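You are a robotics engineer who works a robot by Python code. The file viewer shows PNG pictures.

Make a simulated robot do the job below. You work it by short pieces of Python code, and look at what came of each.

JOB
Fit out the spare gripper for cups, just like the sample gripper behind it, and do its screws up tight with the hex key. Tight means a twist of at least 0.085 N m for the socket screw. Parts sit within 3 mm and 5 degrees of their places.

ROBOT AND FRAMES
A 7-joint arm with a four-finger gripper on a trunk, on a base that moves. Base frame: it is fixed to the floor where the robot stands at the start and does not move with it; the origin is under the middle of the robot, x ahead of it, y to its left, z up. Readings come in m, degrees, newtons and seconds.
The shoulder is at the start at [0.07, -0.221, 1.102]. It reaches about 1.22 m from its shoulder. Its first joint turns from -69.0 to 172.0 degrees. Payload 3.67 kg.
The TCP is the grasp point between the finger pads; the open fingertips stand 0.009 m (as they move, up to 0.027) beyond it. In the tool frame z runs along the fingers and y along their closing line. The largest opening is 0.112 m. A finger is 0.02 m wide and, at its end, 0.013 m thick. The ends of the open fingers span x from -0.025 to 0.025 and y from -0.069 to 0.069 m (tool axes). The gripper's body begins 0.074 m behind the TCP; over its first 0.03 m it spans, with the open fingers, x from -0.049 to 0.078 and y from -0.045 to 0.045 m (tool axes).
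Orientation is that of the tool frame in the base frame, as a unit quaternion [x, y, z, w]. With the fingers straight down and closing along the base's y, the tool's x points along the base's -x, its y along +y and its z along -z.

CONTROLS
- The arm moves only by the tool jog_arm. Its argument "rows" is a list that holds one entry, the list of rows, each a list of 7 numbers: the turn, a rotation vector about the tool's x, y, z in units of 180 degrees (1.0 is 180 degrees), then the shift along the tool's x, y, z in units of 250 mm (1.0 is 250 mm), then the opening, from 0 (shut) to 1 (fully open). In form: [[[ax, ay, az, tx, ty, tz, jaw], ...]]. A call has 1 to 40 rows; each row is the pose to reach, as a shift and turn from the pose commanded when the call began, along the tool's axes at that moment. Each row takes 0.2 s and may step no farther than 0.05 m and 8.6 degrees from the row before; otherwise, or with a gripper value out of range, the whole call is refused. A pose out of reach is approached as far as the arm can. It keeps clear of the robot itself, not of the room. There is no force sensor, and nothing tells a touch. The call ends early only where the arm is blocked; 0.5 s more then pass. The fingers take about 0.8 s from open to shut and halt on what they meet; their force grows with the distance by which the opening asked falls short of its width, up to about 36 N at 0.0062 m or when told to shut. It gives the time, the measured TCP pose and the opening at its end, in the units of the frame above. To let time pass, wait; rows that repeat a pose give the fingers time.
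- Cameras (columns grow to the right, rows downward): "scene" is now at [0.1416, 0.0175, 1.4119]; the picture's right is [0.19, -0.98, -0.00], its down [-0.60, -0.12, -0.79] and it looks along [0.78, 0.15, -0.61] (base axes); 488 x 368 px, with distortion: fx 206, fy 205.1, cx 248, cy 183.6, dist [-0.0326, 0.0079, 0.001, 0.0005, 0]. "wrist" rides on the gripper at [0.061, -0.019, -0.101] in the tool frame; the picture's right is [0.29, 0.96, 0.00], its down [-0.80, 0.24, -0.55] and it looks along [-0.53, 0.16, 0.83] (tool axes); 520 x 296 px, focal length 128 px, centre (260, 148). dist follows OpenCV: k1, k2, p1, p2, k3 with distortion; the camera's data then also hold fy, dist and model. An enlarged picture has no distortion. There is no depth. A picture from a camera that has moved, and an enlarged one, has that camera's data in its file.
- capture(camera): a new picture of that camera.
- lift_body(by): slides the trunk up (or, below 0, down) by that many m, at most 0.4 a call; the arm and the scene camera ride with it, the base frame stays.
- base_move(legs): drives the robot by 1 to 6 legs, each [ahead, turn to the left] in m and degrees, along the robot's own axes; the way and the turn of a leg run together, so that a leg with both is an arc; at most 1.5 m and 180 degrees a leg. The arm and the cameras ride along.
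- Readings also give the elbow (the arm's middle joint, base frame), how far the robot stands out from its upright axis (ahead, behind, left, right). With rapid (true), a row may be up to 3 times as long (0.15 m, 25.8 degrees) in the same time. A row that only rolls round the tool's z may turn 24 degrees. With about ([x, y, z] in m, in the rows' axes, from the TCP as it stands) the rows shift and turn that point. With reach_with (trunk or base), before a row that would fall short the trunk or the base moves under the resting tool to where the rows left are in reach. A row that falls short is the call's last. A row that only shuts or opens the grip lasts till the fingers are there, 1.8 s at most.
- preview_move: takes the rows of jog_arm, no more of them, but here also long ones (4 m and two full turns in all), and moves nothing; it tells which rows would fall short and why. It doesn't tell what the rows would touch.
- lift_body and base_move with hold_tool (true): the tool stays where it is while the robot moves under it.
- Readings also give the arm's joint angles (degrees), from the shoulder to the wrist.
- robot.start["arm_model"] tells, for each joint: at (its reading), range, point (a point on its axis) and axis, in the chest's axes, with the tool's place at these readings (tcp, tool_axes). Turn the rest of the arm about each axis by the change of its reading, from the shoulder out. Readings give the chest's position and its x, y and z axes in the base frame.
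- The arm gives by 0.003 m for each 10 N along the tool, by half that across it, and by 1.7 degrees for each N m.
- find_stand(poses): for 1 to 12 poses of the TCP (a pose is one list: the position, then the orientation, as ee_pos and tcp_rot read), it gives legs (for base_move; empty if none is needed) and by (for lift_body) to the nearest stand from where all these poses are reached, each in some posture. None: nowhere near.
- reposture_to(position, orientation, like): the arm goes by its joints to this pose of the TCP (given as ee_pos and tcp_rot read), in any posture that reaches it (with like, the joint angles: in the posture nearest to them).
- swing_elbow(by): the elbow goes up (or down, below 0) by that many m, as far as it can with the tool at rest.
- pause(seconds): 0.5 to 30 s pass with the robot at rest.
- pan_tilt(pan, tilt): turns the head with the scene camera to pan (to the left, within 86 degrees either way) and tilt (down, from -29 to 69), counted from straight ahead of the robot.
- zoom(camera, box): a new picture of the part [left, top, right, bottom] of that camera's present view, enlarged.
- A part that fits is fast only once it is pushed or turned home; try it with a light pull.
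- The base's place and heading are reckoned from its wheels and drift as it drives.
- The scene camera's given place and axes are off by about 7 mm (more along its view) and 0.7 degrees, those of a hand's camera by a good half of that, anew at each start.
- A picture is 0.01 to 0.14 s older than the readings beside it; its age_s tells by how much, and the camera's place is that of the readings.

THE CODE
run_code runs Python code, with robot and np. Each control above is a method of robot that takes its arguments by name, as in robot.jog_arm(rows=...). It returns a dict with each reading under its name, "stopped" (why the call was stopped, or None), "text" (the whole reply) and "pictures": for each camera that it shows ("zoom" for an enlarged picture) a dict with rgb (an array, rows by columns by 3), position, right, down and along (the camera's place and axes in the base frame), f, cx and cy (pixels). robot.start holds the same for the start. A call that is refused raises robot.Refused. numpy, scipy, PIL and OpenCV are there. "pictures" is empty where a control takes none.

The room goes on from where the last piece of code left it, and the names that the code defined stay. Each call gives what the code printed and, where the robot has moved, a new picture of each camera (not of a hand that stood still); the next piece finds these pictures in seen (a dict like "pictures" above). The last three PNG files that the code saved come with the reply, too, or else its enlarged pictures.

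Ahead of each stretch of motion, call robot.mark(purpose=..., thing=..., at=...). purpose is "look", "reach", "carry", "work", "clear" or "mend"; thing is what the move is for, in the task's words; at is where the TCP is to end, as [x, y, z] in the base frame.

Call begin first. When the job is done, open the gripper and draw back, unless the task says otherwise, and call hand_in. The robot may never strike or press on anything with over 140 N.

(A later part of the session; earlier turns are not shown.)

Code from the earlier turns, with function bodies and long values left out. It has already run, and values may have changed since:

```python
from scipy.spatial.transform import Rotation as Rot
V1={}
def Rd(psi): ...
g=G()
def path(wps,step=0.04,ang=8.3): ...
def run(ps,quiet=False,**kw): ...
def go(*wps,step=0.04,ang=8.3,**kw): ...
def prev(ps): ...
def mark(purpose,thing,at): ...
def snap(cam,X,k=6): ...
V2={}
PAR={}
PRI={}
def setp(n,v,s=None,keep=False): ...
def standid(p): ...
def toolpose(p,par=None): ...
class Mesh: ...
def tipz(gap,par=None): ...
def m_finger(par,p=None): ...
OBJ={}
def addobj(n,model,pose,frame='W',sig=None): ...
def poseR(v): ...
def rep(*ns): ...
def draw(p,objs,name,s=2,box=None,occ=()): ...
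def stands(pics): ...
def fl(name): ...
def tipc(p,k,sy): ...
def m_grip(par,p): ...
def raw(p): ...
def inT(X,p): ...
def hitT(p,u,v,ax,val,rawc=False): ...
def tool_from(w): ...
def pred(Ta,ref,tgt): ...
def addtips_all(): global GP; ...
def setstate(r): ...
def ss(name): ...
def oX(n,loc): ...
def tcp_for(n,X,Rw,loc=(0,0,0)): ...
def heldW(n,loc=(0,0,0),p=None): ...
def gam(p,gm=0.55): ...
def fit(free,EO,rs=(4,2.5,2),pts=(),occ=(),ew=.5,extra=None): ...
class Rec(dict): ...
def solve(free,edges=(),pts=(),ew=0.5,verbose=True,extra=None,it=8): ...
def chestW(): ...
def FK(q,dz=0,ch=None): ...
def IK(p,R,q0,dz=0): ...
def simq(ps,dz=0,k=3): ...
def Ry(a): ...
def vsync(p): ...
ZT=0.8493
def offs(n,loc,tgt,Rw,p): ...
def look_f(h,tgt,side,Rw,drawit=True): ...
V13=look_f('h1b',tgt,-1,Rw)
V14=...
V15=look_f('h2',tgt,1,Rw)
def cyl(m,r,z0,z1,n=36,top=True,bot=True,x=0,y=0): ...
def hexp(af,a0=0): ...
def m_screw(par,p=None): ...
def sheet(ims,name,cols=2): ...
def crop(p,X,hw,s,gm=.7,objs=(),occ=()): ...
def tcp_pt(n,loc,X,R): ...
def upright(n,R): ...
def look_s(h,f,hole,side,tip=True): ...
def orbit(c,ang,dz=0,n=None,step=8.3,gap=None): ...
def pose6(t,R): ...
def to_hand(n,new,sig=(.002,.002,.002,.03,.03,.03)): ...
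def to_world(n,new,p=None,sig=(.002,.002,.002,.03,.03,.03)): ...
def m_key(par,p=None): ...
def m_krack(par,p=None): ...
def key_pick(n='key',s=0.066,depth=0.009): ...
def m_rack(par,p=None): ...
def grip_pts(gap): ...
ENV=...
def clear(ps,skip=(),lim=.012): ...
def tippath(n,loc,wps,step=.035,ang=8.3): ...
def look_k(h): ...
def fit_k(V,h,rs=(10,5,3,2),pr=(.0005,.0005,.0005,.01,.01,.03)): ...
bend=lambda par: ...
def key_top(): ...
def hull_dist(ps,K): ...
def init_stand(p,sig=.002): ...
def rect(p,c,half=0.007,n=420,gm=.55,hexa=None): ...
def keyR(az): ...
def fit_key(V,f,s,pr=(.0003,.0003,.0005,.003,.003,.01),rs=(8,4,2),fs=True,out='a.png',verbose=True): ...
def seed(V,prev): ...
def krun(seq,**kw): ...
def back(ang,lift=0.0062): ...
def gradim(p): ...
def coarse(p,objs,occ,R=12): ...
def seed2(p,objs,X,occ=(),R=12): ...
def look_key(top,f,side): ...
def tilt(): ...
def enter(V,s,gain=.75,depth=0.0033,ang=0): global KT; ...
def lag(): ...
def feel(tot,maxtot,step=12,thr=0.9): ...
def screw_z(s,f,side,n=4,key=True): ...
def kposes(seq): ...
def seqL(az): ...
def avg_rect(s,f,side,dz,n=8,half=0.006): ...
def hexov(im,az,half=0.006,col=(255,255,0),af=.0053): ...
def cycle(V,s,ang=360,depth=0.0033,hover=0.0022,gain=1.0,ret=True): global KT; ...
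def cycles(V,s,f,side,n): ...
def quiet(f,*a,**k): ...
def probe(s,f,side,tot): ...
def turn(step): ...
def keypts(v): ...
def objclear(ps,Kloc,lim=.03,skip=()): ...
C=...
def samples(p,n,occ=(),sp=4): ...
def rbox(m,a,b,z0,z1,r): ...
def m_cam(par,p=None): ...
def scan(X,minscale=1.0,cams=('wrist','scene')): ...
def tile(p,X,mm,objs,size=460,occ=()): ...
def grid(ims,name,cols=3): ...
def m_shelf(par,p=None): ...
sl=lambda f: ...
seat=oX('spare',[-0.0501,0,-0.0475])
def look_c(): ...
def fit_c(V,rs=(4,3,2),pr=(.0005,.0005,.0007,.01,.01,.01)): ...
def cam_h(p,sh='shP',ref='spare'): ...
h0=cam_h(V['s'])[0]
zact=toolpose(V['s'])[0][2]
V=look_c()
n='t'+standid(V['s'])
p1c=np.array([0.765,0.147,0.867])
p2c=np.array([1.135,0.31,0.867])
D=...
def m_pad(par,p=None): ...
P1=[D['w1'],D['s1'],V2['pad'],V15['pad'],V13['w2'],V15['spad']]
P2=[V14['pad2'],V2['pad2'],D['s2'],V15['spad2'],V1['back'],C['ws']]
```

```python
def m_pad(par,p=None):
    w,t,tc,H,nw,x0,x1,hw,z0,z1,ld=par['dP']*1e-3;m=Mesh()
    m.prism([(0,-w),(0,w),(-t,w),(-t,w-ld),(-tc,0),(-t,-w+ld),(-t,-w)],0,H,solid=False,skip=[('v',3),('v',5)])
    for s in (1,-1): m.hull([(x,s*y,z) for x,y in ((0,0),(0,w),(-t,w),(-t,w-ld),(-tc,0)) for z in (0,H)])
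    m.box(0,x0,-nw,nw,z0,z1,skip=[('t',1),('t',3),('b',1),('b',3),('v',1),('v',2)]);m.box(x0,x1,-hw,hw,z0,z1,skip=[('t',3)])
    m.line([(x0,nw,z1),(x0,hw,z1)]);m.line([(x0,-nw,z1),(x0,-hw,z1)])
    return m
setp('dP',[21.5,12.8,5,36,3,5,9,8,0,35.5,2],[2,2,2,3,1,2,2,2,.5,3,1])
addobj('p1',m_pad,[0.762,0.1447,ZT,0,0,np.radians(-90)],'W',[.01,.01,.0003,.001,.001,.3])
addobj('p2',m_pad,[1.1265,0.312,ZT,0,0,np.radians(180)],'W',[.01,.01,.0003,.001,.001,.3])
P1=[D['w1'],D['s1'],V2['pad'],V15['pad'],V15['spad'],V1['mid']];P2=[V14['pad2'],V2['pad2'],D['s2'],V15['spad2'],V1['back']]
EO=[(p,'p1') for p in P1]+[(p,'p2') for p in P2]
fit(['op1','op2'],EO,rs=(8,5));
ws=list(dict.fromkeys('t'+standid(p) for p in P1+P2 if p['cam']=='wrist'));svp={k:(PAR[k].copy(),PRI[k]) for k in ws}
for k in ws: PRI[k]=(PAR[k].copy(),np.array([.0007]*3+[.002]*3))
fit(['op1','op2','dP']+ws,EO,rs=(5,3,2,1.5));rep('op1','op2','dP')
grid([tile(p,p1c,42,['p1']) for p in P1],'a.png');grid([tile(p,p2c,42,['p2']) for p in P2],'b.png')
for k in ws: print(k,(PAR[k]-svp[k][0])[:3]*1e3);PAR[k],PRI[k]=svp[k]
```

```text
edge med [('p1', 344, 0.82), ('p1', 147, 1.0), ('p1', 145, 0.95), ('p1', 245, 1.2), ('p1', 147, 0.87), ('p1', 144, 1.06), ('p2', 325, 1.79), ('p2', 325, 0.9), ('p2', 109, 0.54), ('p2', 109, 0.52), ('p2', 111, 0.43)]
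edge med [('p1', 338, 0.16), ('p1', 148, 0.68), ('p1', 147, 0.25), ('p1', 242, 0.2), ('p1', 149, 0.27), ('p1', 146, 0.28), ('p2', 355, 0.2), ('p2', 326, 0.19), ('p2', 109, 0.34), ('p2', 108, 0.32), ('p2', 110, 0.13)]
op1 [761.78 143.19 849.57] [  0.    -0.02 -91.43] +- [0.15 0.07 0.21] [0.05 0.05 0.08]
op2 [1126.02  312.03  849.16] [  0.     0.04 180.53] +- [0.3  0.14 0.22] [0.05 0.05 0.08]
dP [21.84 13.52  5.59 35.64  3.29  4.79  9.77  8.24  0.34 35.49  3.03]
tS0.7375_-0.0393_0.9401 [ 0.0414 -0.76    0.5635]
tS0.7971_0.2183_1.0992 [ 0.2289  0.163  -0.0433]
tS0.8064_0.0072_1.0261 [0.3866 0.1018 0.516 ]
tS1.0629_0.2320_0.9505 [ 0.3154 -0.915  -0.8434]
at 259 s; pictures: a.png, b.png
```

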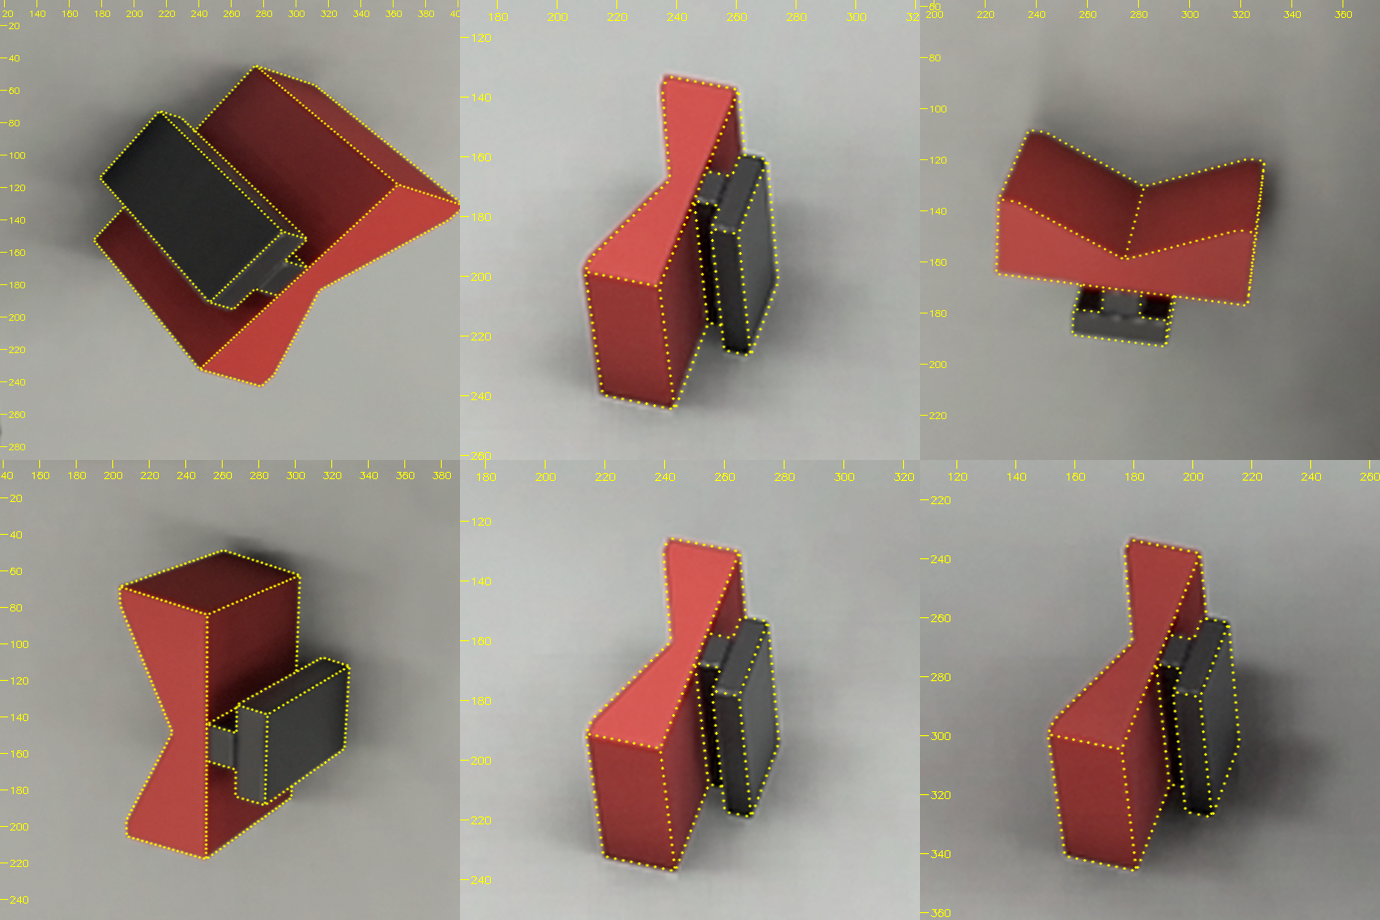

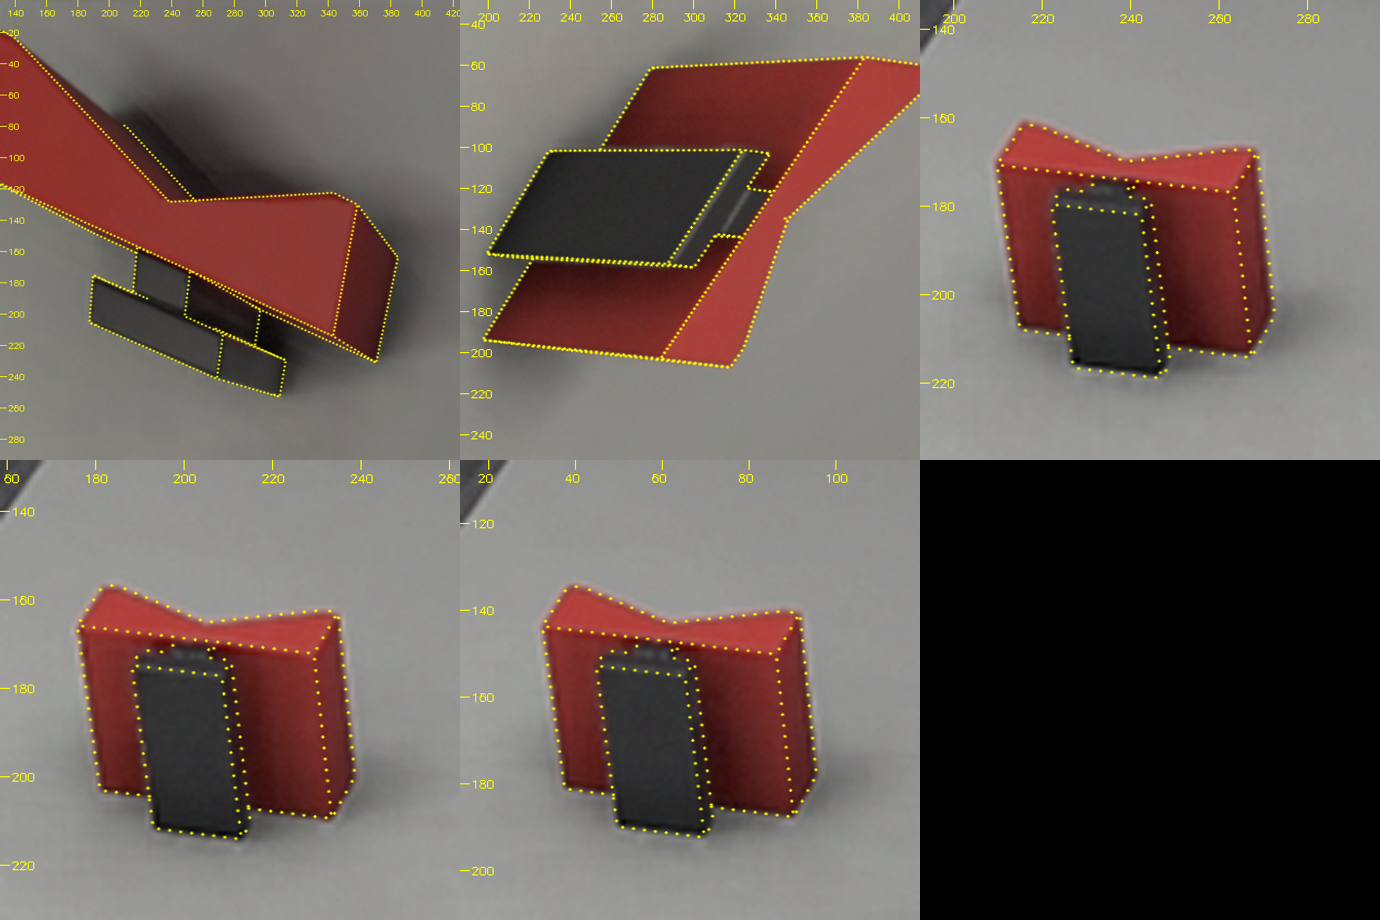

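```python
for n in ('smL','smR'): print(n,PAR['o'+n],OBJ[n][0].__name__)
PSS=[D['sS'],V1['back'],C['ss']]
for n,f in (('spL','smL'),('spR','smR')):
    addobj(n,m_pad,[*oX(f,[-0.0004,0,0.030]),0,0,PAR['o'+f][5]],'W',[.0005,.001,.003,.001,.001,.002])
    PRI['o'+f]=(PAR['o'+f].copy(),np.array([.0005,.001,.002,.001,.001,.002]))
oc=('smL','smR','spL','spR','sample')
for p in PSS:
    fit(['ospL','ospR','osmL','osmR'],[(p,n) for n in ('spL','spR','smL','smR')],rs=(3,2,1.5),occ=oc)
    for n,f in (('spL','smL'),('spR','smR')): print(n,np.round(poseR(PAR['o'+f]).T@(PAR['o'+n][:3]-PAR['o'+f][:3])*1e3,2))
draw(PSS[-1],['spL','spR','smL','smR'],'a.png',4,[120,0,400,140])
p=D['sS'];quiet(fit,['ospL','ospR','osmL','osmR'],[(p,n) for n in ('spL','spR','smL','smR')],rs=(3,2,1.5),occ=oc);draw(p,['spL','spR','smL','smR'],'b.png',5,[130,110,370,290])
```

```text
smL [ 1.0736  0.1328  0.9566 -0.      0.      1.5721] m_finger
smR [ 1.0741  0.0508  0.9567  0.     -0.     -1.5668] m_finger
edge med [('spL', 46, 0.2), ('spR', 54, 0.27), ('smL', 114, 0.27), ('smR', 113, 0.28)]
spL [-0.6   0.11 30.48]
spR [-0.35  0.03 30.25]
edge med [('spL', 86, 0.14), ('spR', 57, 0.24), ('smL', 116, 0.28), ('smR', 150, 0.28)]
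spL [-0.51  0.04 33.9 ]
spR [-0.4   0.1  31.24]
edge med [('spL', 67, 0.15), ('spR', 57, 0.27), ('smL', 114, 0.25), ('smR', 152, 0.28)]
spL [-0.42 -0.01 33.87]
spR [-0.43  0.11 30.19]
at 259 s; pictures: a.png, b.png
```

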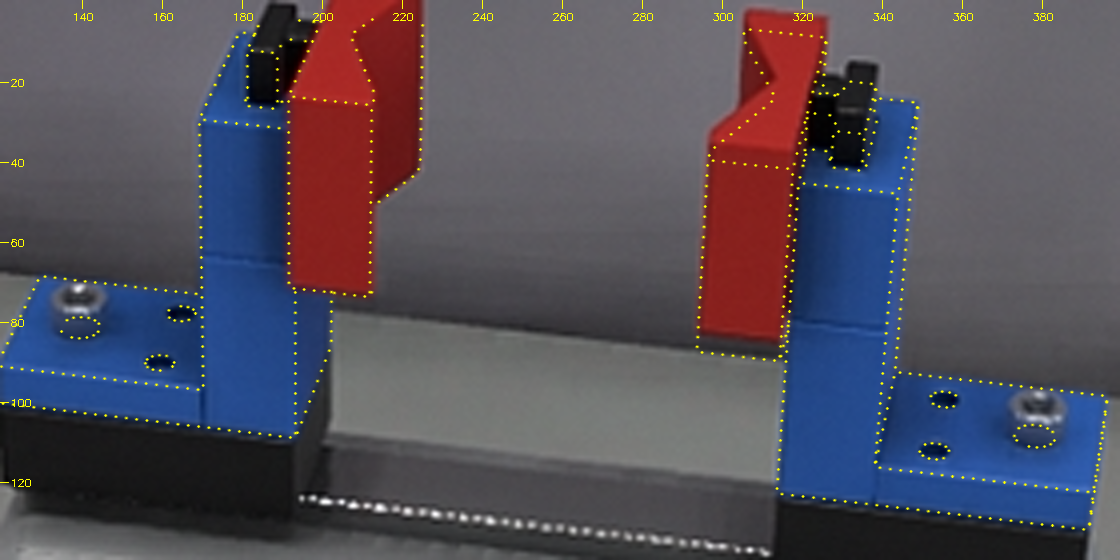

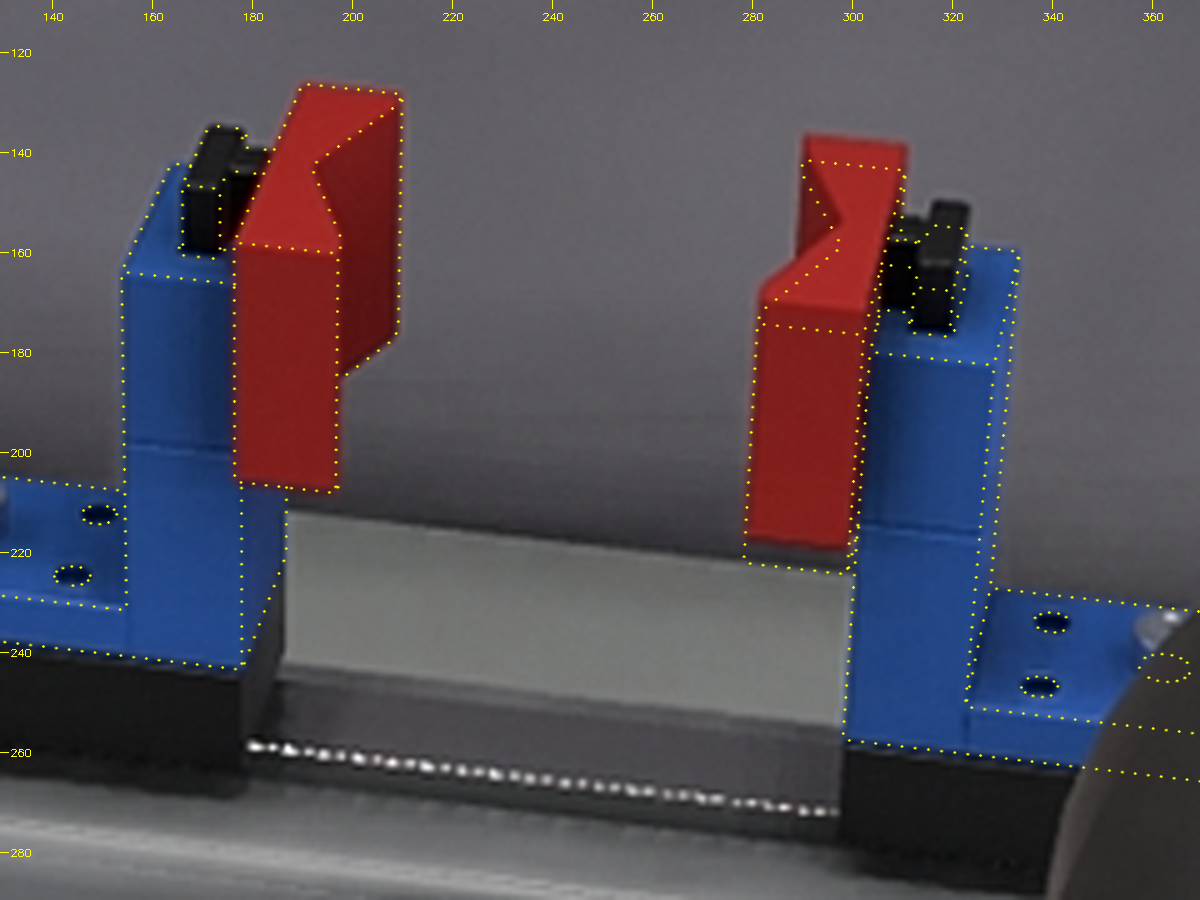

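```python
PAR['ospR'][2]=PAR['osmR'][2]+0.0339
quiet(fit,['ospL','ospR','osmL','osmR'],[(D['sS'],n) for n in ('spL','spR','smL','smR')],rs=(3,2,1.5),occ=oc)
for n,f in (('spL','smL'),('spR','smR')): print(n,np.round(poseR(PAR['o'+f]).T@(PAR['o'+n][:3]-PAR['o'+f][:3])*1e3,2))
ENV['wcam']=[0.739,0.769,-0.064,-0.016,0.909,0.944];ENV['pad1']=[0.739,0.785,0.133,0.158,0.8493,0.886];ENV['pad2']=[1.116,1.140,0.29,0.334,0.8493,0.886]
PZ=0.012+tipz(0.044)
y1=np.degrees(PAR['op1'][5]);Rp1=Rd(y1);pp1=oX('p1',[-0.00675-0.015,0,PZ]);print(pp1)
vsync(V['s']);p0=g.cp.copy();Ra=g.cR;sl=lambda f:Rot.from_rotvec((Rp1*Ra.inv()).as_rotvec()*f)*Ra
# the true aim is 2.1 mm higher than the tool stands
g.cp=p0+[-0.0002,-0.0004,0.0021]
ps1=path([(p0,None,None,1),(p0,None,0.058,1)])
sv=(g.cp,g.cR,g.cj);g.cp,g.cR,g.cj=ps1[-1]
ps2=path([(p0+[-0.002,0,0.022],None,0.06,1),(p0+[-0.008,0.004,0.045],None,0.06,1),([0.715,0.03,0.99],sl(.3),0.06),([0.73,0.11,0.972],sl(.7),0.06),(pp1+[-0.004,-0.004,0.052],sl(.96),0.06),(pp1+[0,0,0.035],Rp1,0.06)])
g.cp,g.cR,g.cj=sv
clear(ps2,lim=.025);print(len(ps2));prev(ps1+ps2)
y2=np.degrees(PAR['op2'][5])-180;Rp2=Rd(y2);pp2=oX('p2',[-0.00675+0.015,0,PZ]);print(pp2)
prev(path([(pp2+[0,0,.05],Rp2,None),(pp2,Rp2,None)]))
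```

```text
spL [-0.56  0.05 34.  ]
spR [-0.26  0.08 33.95]
[0.7623 0.1649 0.8874]
clearance {'body': (0.012, 0), 'wcam': (0.0051, 0), 'pad1': (0.0129, 14)}
15
every row is in reach
[1.1177 0.312  0.887 ]
every row is in reach
at 259 s; pictures: scene, wrist
```

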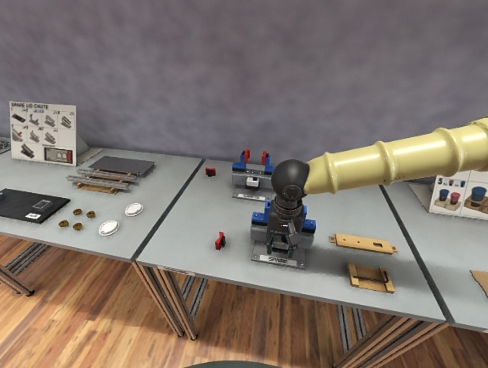

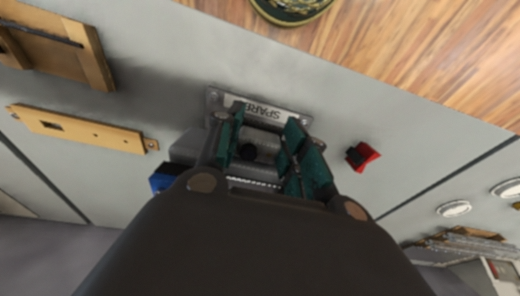

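```python
mark('clear','camera',ps2[1][0]);r=run(ps1)
mark('reach','red pad',pp1);r=run(ps2)
pm=oX('p1',[-0.004,0,0.02])
V52={'w':snap('wrist',pm,3),'s':snap('scene',pm+[0,0,0.01],6),'c':snap('scene',seat+[0.02,0,0.02],6),'w2':snap('wrist',oX('spare',[-0.02,0.03,-0.03]),2.5)}
init_stand(V52['s']);print(seed2(V52['w'],['p1'],pm,()))
PRI['op1']=(PAR['op1'].copy(),np.array([.0007,.0007,.0003,.001,.001,.005]))
fit(stands([V52['s']])+['op1'],[(V52['w'],'p1'),(V52['s'],'p1'),(V52['c'],'spare'),(V52['c'],'fL'),(V52['c'],'fR')],rs=(5,3,2),occ=('spare','fL','fR','cT'));rep('op1',*stands([V52['s']]))
t,M=toolpose(V52['s']);print('actual-cmd',(t-g.cp)*1e3);print(cam_h(V52['c']))
draw(V52['w'],['p1'],'a.png',2);draw(V52['c'],['cT','shP'],'b.png',2)
```

```text
t 259.3 pW [ 0.7385 -0.0398  0.9398] yaw 0.16 gap 0.058 err mm [-0.7 -0.6  0.7] deg [-0.55 -0.2  -0.05] q [120.0, 31.2, 67.8, 130.9, 104.8, 70.5, -87.5] stop None
t 262.9 pW [0.7634 0.1648 0.9212] yaw -91.43 gap 0.0601 err mm [ 1.1 -0.2 -1.2] deg [-0.56 -0.06  0.01] q [126.3, 2.7, 61.6, 111.7, 120.0, 57.0, 2.2] stop None
[ 3 -1]
edge med [('p1', 129, 0.21), ('p1', 130, 0.28), ('spare', 395, 0.31), ('fL', 166, 0.79), ('fR', 228, 0.34)]
op1 [761.94 143.29 849.63] [ -0.    -0.04 -91.33] +- [0.23 0.12 0.28] [0.06 0.05 0.15]
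tS0.7634_0.1648_0.9212 [-1.08 -0.38  1.01] [ 0.02 -0.01 -0.02] +- [0.25 0.26 0.44] [0.11 0.1  0.11]
sS0.7634_0.1648_0.9212 [-0.22  0.26 -0.27] [ 0.02 -0.03 -0.03] +- [0.21 0.22 0.17] [0.02 0.02 0.02]
actual-cmd [ 0.0041 -0.5723 -0.2116]
(np.float64(0.36), np.float64(-0.2))
at 263 s; pictures: scene, wrist, a.png, b.png
```

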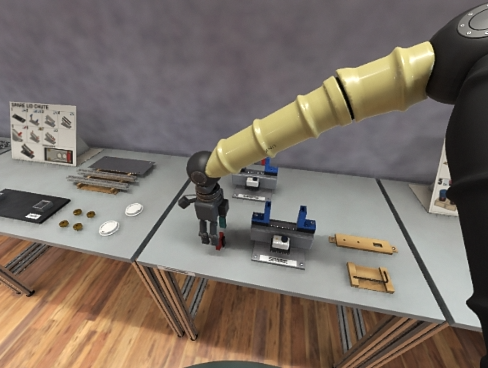

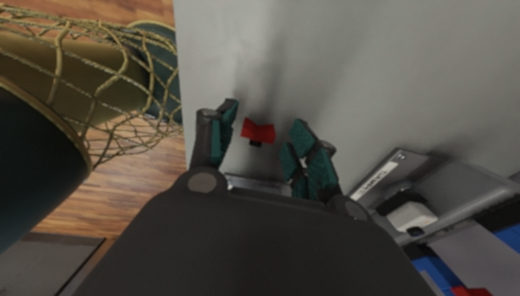

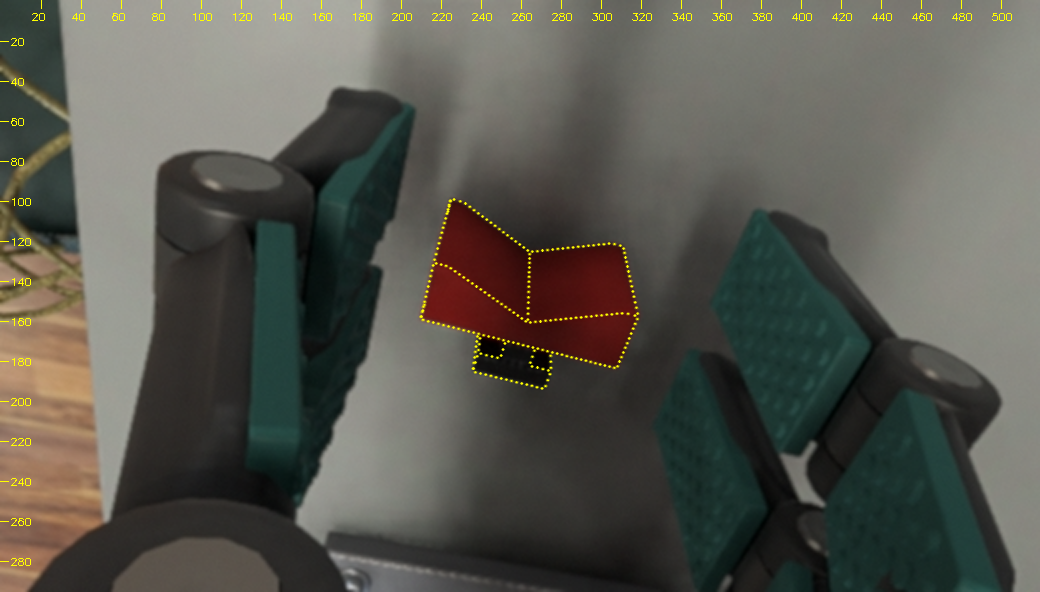

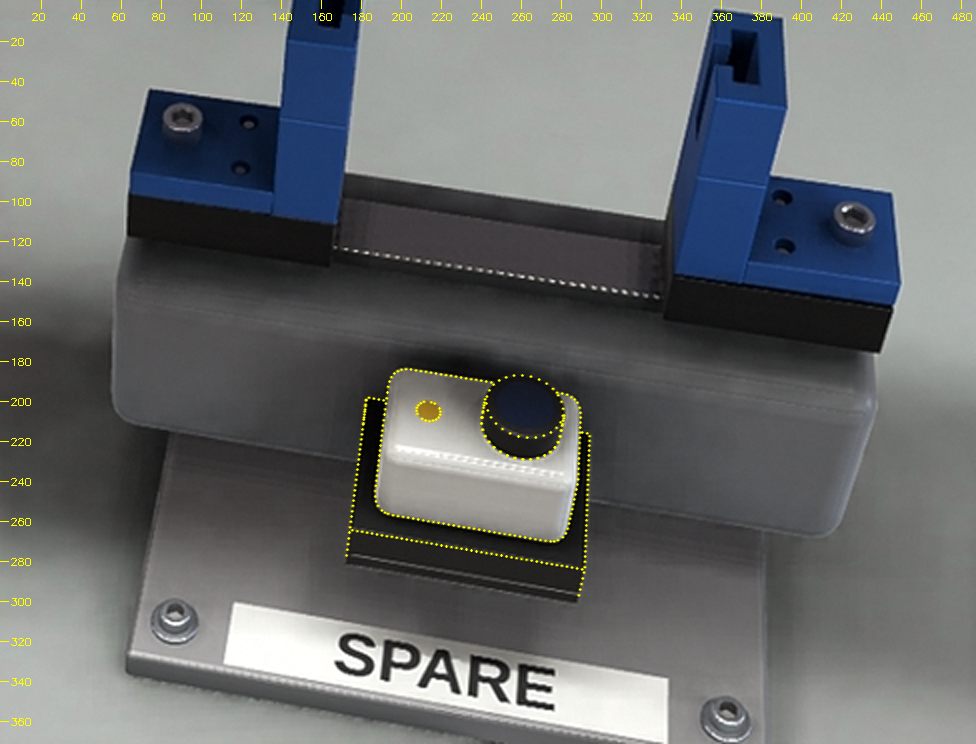

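```python
vsync(V52['s']);y1=np.degrees(PAR['op1'][5]);Rp1=Rd(y1);pp1=oX('p1',[-0.00675-0.015,0,PZ])
mark('reach','red pad',pp1)
r=go((pp1+[0,0,0.012],Rp1,0.056,1),(pp1,Rp1,0.052,2),(None,None,0.0,1))
V53={'w':snap('wrist',pm,2.5),'s':snap('scene',pm+[0,0,0.01],6),'c':snap('scene',oX('spare',[0,0,0.02]),6)}
init_stand(V53['s']);print(seed2(V53['w'],['p1'],pm,()))
PRI['op1']=(PAR['op1'].copy(),np.array([.0005,.0003,.0002,.005,.005,.01]))
fit(stands([V53['s']])+['op1'],[(V53['w'],'p1'),(V53['s'],'p1'),(V53['c'],'spare'),(V53['c'],'fR')],rs=(4,3,2),occ=('spare','fL','fR','cT'));rep('op1',*stands([V53['s']]))
vsync(V53['s']);to_hand('p1','hP');rep('ohP')
draw(V53['w'],['hP'],'a.png',2);draw(V53['c'],['fL','fR','spare'],'b.png',3,[40,40,470,320],occ=('cT',))
```

```text
t 264.8 pW [0.7629 0.1648 0.8877] yaw -91.34 gap 0.044 err mm [ 0.5 -0.3  0.2] deg [ 0.05 -0.06 -0.01] q [124.8, 1.4, 59.3, 112.0, 117.8, 53.7, 3.2] stop None
[1 0]
edge med [('p1', 125, 0.32), ('p1', 104, 0.33), ('spare', 216, 0.48), ('fR', 228, 0.27)]
op1 [761.66 143.11 849.59] [  0.18  -0.05 -91.09] +- [0.22 0.13 0.19] [0.2  0.17 0.22]
tS0.7629_0.1648_0.8877 [-0.78 -0.45 -0.31] [-0.    0.01  0.  ] +- [0.23 0.28 0.39] [0.11 0.11 0.11]
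sS0.7629_0.1648_0.8877 [-0.14  0.13 -0.3 ] [-0.01  0.01  0.02] +- [0.23 0.23 0.22] [0.02 0.02 0.02]
ohP [ 21.25  -0.04 -37.75] [ 0.14 -0.1   0.25] +- [ 0. -0. -0.] [ 0. -0.  0.]
at 265 s; pictures: scene, wrist, a.png, b.png
```

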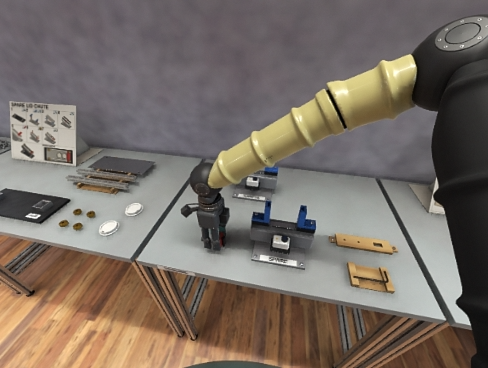

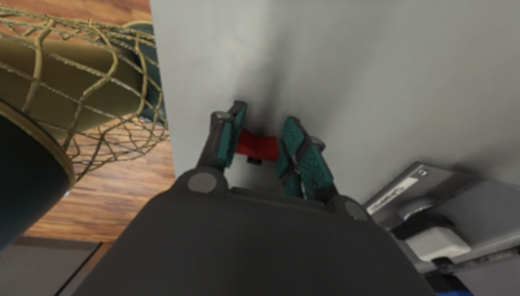

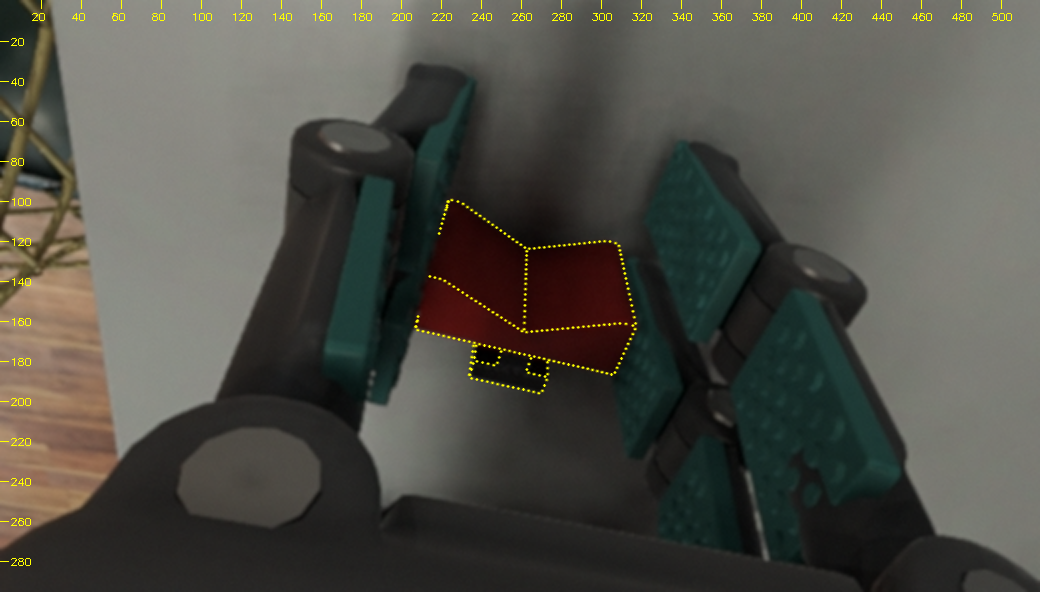

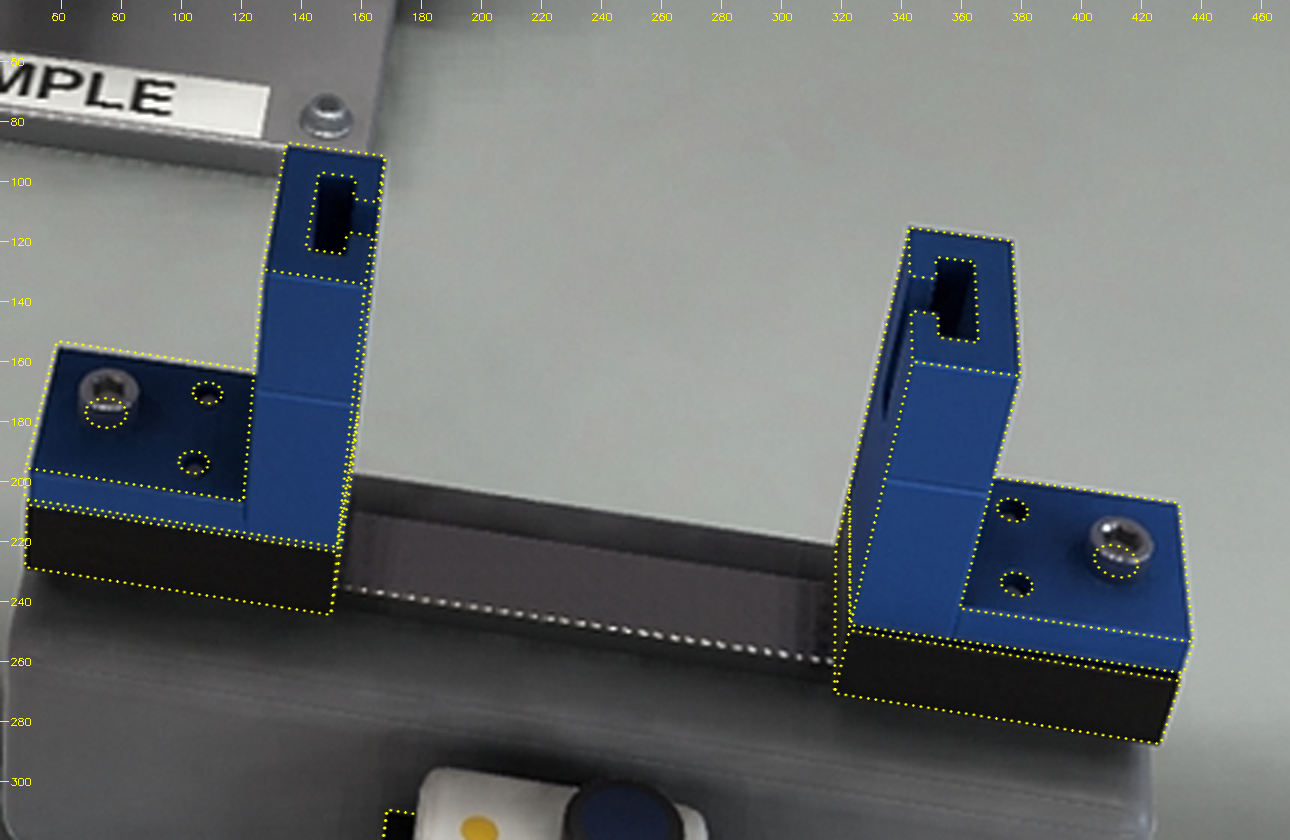

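```python
for f in ('fL','fR'): PRI['o'+f]=(PAR['o'+f].copy(),np.array([.0003,.0003,.0001,.001,.001,.01]))
fit(['ofL','ofR']+['s'+standid(V53['c'])],[(V53['c'],n) for n in ('fL','fR','spare')],rs=(2,1.5),occ=('spare','fL','fR','cT','sL','sR'));rep('ofL','ofR')
def pad_tcp(h,f,z): return tcp_for(h,oX(f,[-0.00042,0,z]),poseR(PAR['o'+f]))
ph,Rh=pad_tcp('hP','fR',0.0595+0.005);print(ph)
Ra=g.cR
ps=path([(g.cp+[0,0,0.02],None,None,1),([0.763,0.158,0.96],None,None),([0.768,0.135,1.03],None,None),([0.778,0.085,1.072],Rh,None),([0.792,0.02,1.083],Rh,None),(ph+[-0.002,0.018,0.017],Rh,None),(ph+[0,0.002,0.007],Rh,None),(ph,Rh,None)])
Pl=np.array(m_pad(PAR).V);Pl=np.vstack([Pl,(Pl[:,None]+Pl[None]).reshape(-1,3)/2])@poseR(PAR['ohP']).T+PAR['ohP'][:3]
clear(ps,lim=.025,skip=('pad1',));objclear(ps,Pl,.025,skip=('pad1',));print(len(ps))
mark('carry','red pad',pad_tcp('hP','fR',0.034)[0]);r=run(ps)
def look_p(f,side):
    c=oX(f,[0,0,0.06])
    V={'w':snap('wrist',c+[0,0,0.008],3.5),'w2':snap('wrist',oX('spare',[0,side*0.02,0.0]),1.6),'s':snap('scene',c+[0,-side*0.035,-0.015],6)}
    init_stand(V['s']);n='t'+standid(V['s']);PAR[n][:3]=(g.cp-V['s']['tp'])*.7
    return V
V=look_p('fR',-1)
OCP=('spare','fL','fR','cT','sL','sR','hP')
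draw(V['w'],['hP','fR','spare'],'a.png',2,occ=OCP);draw(V['s'],['hP','fR','fL'],'b.png',2,occ=OCP)
```

```text
edge med [('fL', 209, 0.27), ('fR', 219, 0.27), ('spare', 197, 0.41)]
ofL [803.37   1.17 957.3 ] [ 0.12  0.04 91.05] +- [0.14 0.07 0.09] [0.05 0.05 0.15]
ofR [804.52 -80.88 957.25] [ -0.14   0.   -89.11] +- [0.13 0.07 0.09] [0.05 0.05 0.14]
[ 0.8046 -0.0593  1.0595]
clearance {'upR': (0.0168, 12)}
object clearance {'table': (0.0202, 0), 'upL': (0.0233, 7), 'upR': (0.0047, 12)}
13
t 267.9 pW [ 0.806  -0.0599  1.0594] yaw -89.49 gap 0.044 err mm [ 1.3 -0.6 -0.1] deg [ 0.11 -0.07 -0.13] q [134.8, 31.3, 61.7, 119.6, 123.2, 71.8, -16.9] stop None
at 268 s; pictures: scene, wrist, a.png, b.png
```

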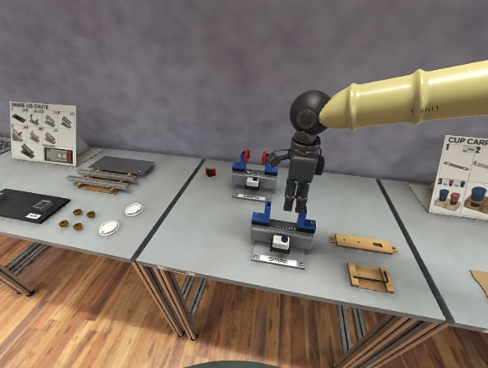

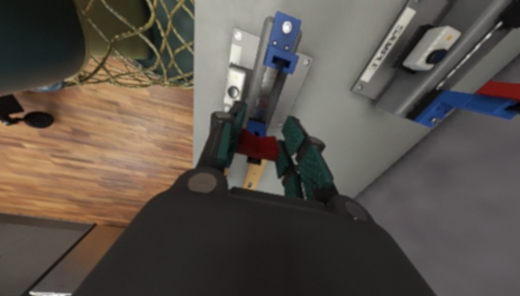

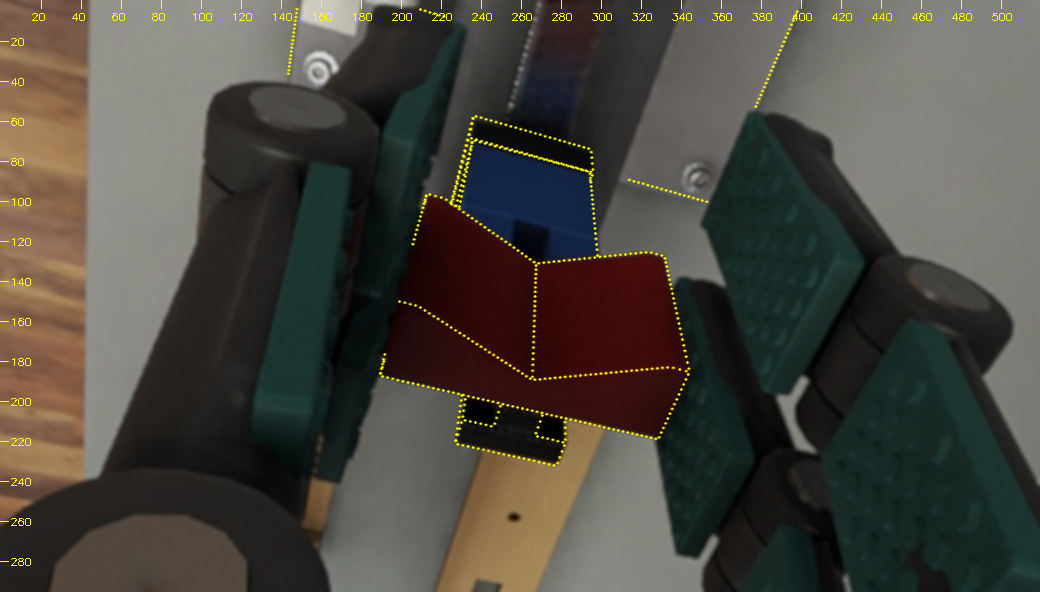

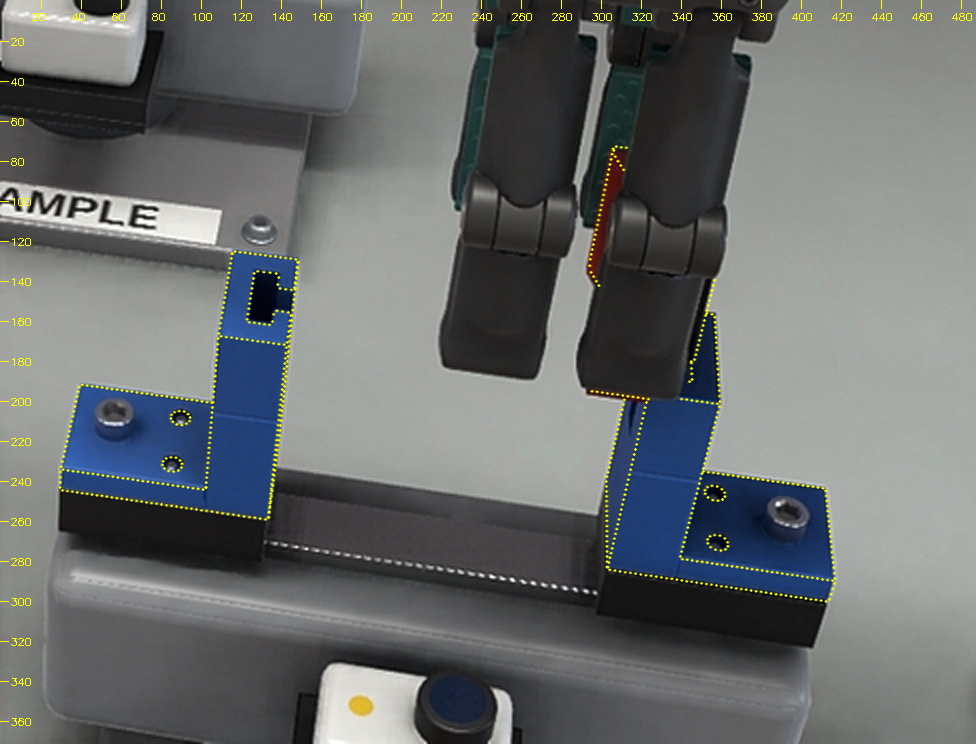

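```python
def m_finger2(par,p=None):
    m=m_finger(par,p);nw=par['dF'][13]*1e-3/2;H=par['dF'][3]*1e-3
    m.line([(0,-nw,H),(0,-nw,.034),(0,nw,.034),(0,nw,H)]);return m
for f in ('fL','fR'): OBJ[f]=(m_finger2,'W')
def fit_p(V,h,f,rs=(4,3,2),pr=(.0005,.0003,.0005,.01,.01,.01),oc=None):
    oc=oc or OCP
    E0=[(V['w'],f),(V['w'],'spare'),(V['w2'],'spare'),(V['w2'],'fL'),(V['w2'],'fR'),(V['w2'],'cT'),(V['s'],'spare'),(V['s'],'fR'),(V['s'],'fL')]
    quiet(fit,stands([V['s']]),E0,rs=rs,occ=oc)
    PRI['o'+h]=(PAR['o'+h].copy(),np.array(pr))
    fit(stands([V['s']])+['o'+h],E0+[(V['w'],h),(V['s'],h)],rs=(3,2,1.5),occ=oc);rep('o'+h,*stands([V['s']]))
    X,M=heldW(h,[0.00728,0,0],V['s']);Rf=poseR(PAR['o'+f]);d=Rf.T@(X-PAR['o'+f][:3])*1e3-[6.9,0,0]
    print('head in finger frame (x out, y, base height)',np.round(d,2),'deg',np.round(Rot.from_matrix(Rf.T@M).as_rotvec(degrees=True),2),'actual-cmd',np.round((toolpose(V['s'])[0]-g.cp)*1e3,2))
    c=oX(f,[0,0,0.06])
    sheet([crop(V['w'],c,110,3,gm=.5),crop(V['w'],c,110,3,gm=.5,objs=[h,f],occ=oc),crop(V['s'],c,66,5,gm=.6),crop(V['s'],c,66,5,gm=.6,objs=[h,f],occ=oc)],'a.png')
fit_p(V,'hP','fR')
```

```text
edge med [('fR', 54, 0.36), ('spare', 82, 0.25), ('spare', 153, 0.4), ('fL', 118, 0.46), ('fR', 17, 0.49), ('cT', 67, 0.42), ('spare', 165, 0.34), ('fR', 177, 0.23), ('fL', 233, 0.26), ('hP', 172, 0.51), ('hP', 39, 0.35)]
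ohP [ 21.4    0.11 -37.89] [ 0.19 -0.18  0.41] +- [0.09 0.1  0.15] [0.2  0.16 0.18]
tS0.8060_-0.0599_1.0594 [-1.79  1.09 -0.27] [ 0.04 -0.15 -0.17] +- [0.09 0.09 0.14] [0.05 0.04 0.04]
sS0.8060_-0.0599_1.0594 [-0.23  0.05  0.07] [ 0.02  0.01 -0.02] +- [0.21 0.22 0.21] [0.02 0.02 0.02]
head in finger frame (x out, y, base height) [-0.5  -0.31 63.9 ] deg [ 0.27  0.07 -0.13] actual-cmd [-0.48  0.5  -0.39]
at 268 s; pictures: a.png
```

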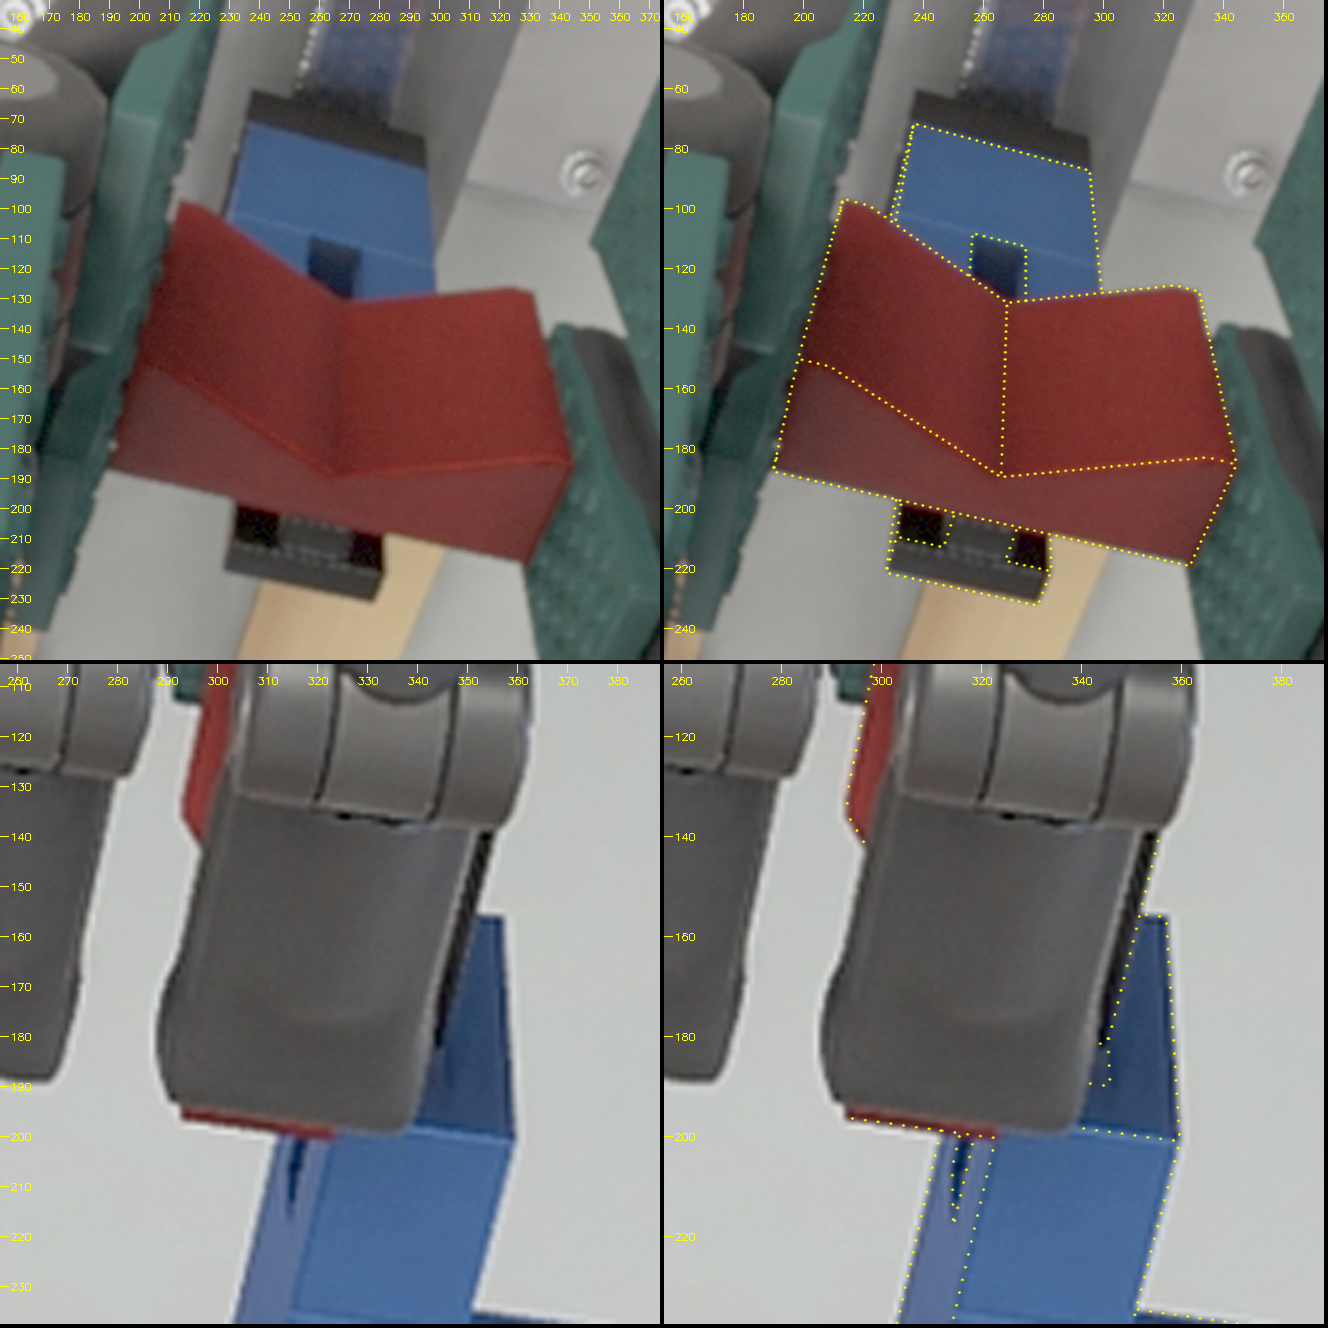

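```python
vsync(V['s'])
ps=path([(*pad_tcp('hP','fR',z),None,1) for z in (0.0612,0.0585,0.055)])
mark('carry','red pad',pad_tcp('hP','fR',0.034)[0]);r=run(ps)
V=look_p('fR',-1);fit_p(V,'hP','fR')
```

```text
t 268.7 pW [ 0.8056 -0.0592  1.0499] yaw -89.49 gap 0.044 err mm [ 1.   0.  -0.3] deg [ 0.06 -0.15  0.03] q [134.3, 31.1, 61.3, 119.9, 122.5, 71.1, -16.6] stop None
edge med [('fR', 47, 0.35), ('spare', 75, 0.32), ('spare', 155, 0.38), ('fL', 131, 0.49), ('fR', 15, 0.57), ('cT', 73, 0.31), ('spare', 165, 0.35), ('fR', 167, 0.28), ('fL', 234, 0.26), ('hP', 178, 0.44), ('hP', 31, 0.2)]
ohP [ 21.34   0.06 -37.7 ] [ 0.13 -0.25  0.27] +- [0.09 0.1  0.15] [0.19 0.16 0.18]
tS0.8056_-0.0592_1.0499 [-1.    0.24  0.7 ] [ 0.02 -0.09 -0.13] +- [0.09 0.08 0.15] [0.04 0.04 0.04]
sS0.8056_-0.0592_1.0499 [-0.1   0.09 -0.15] [ 0.02  0.01 -0.02] +- [0.22 0.22 0.21] [0.02 0.02 0.02]
head in finger frame (x out, y, base height) [-0.4   0.03 55.54] deg [ 0.17  0.01 -0.24] actual-cmd [-0.02  0.26  0.38]
at 269 s; pictures: scene, wrist, a.png
```

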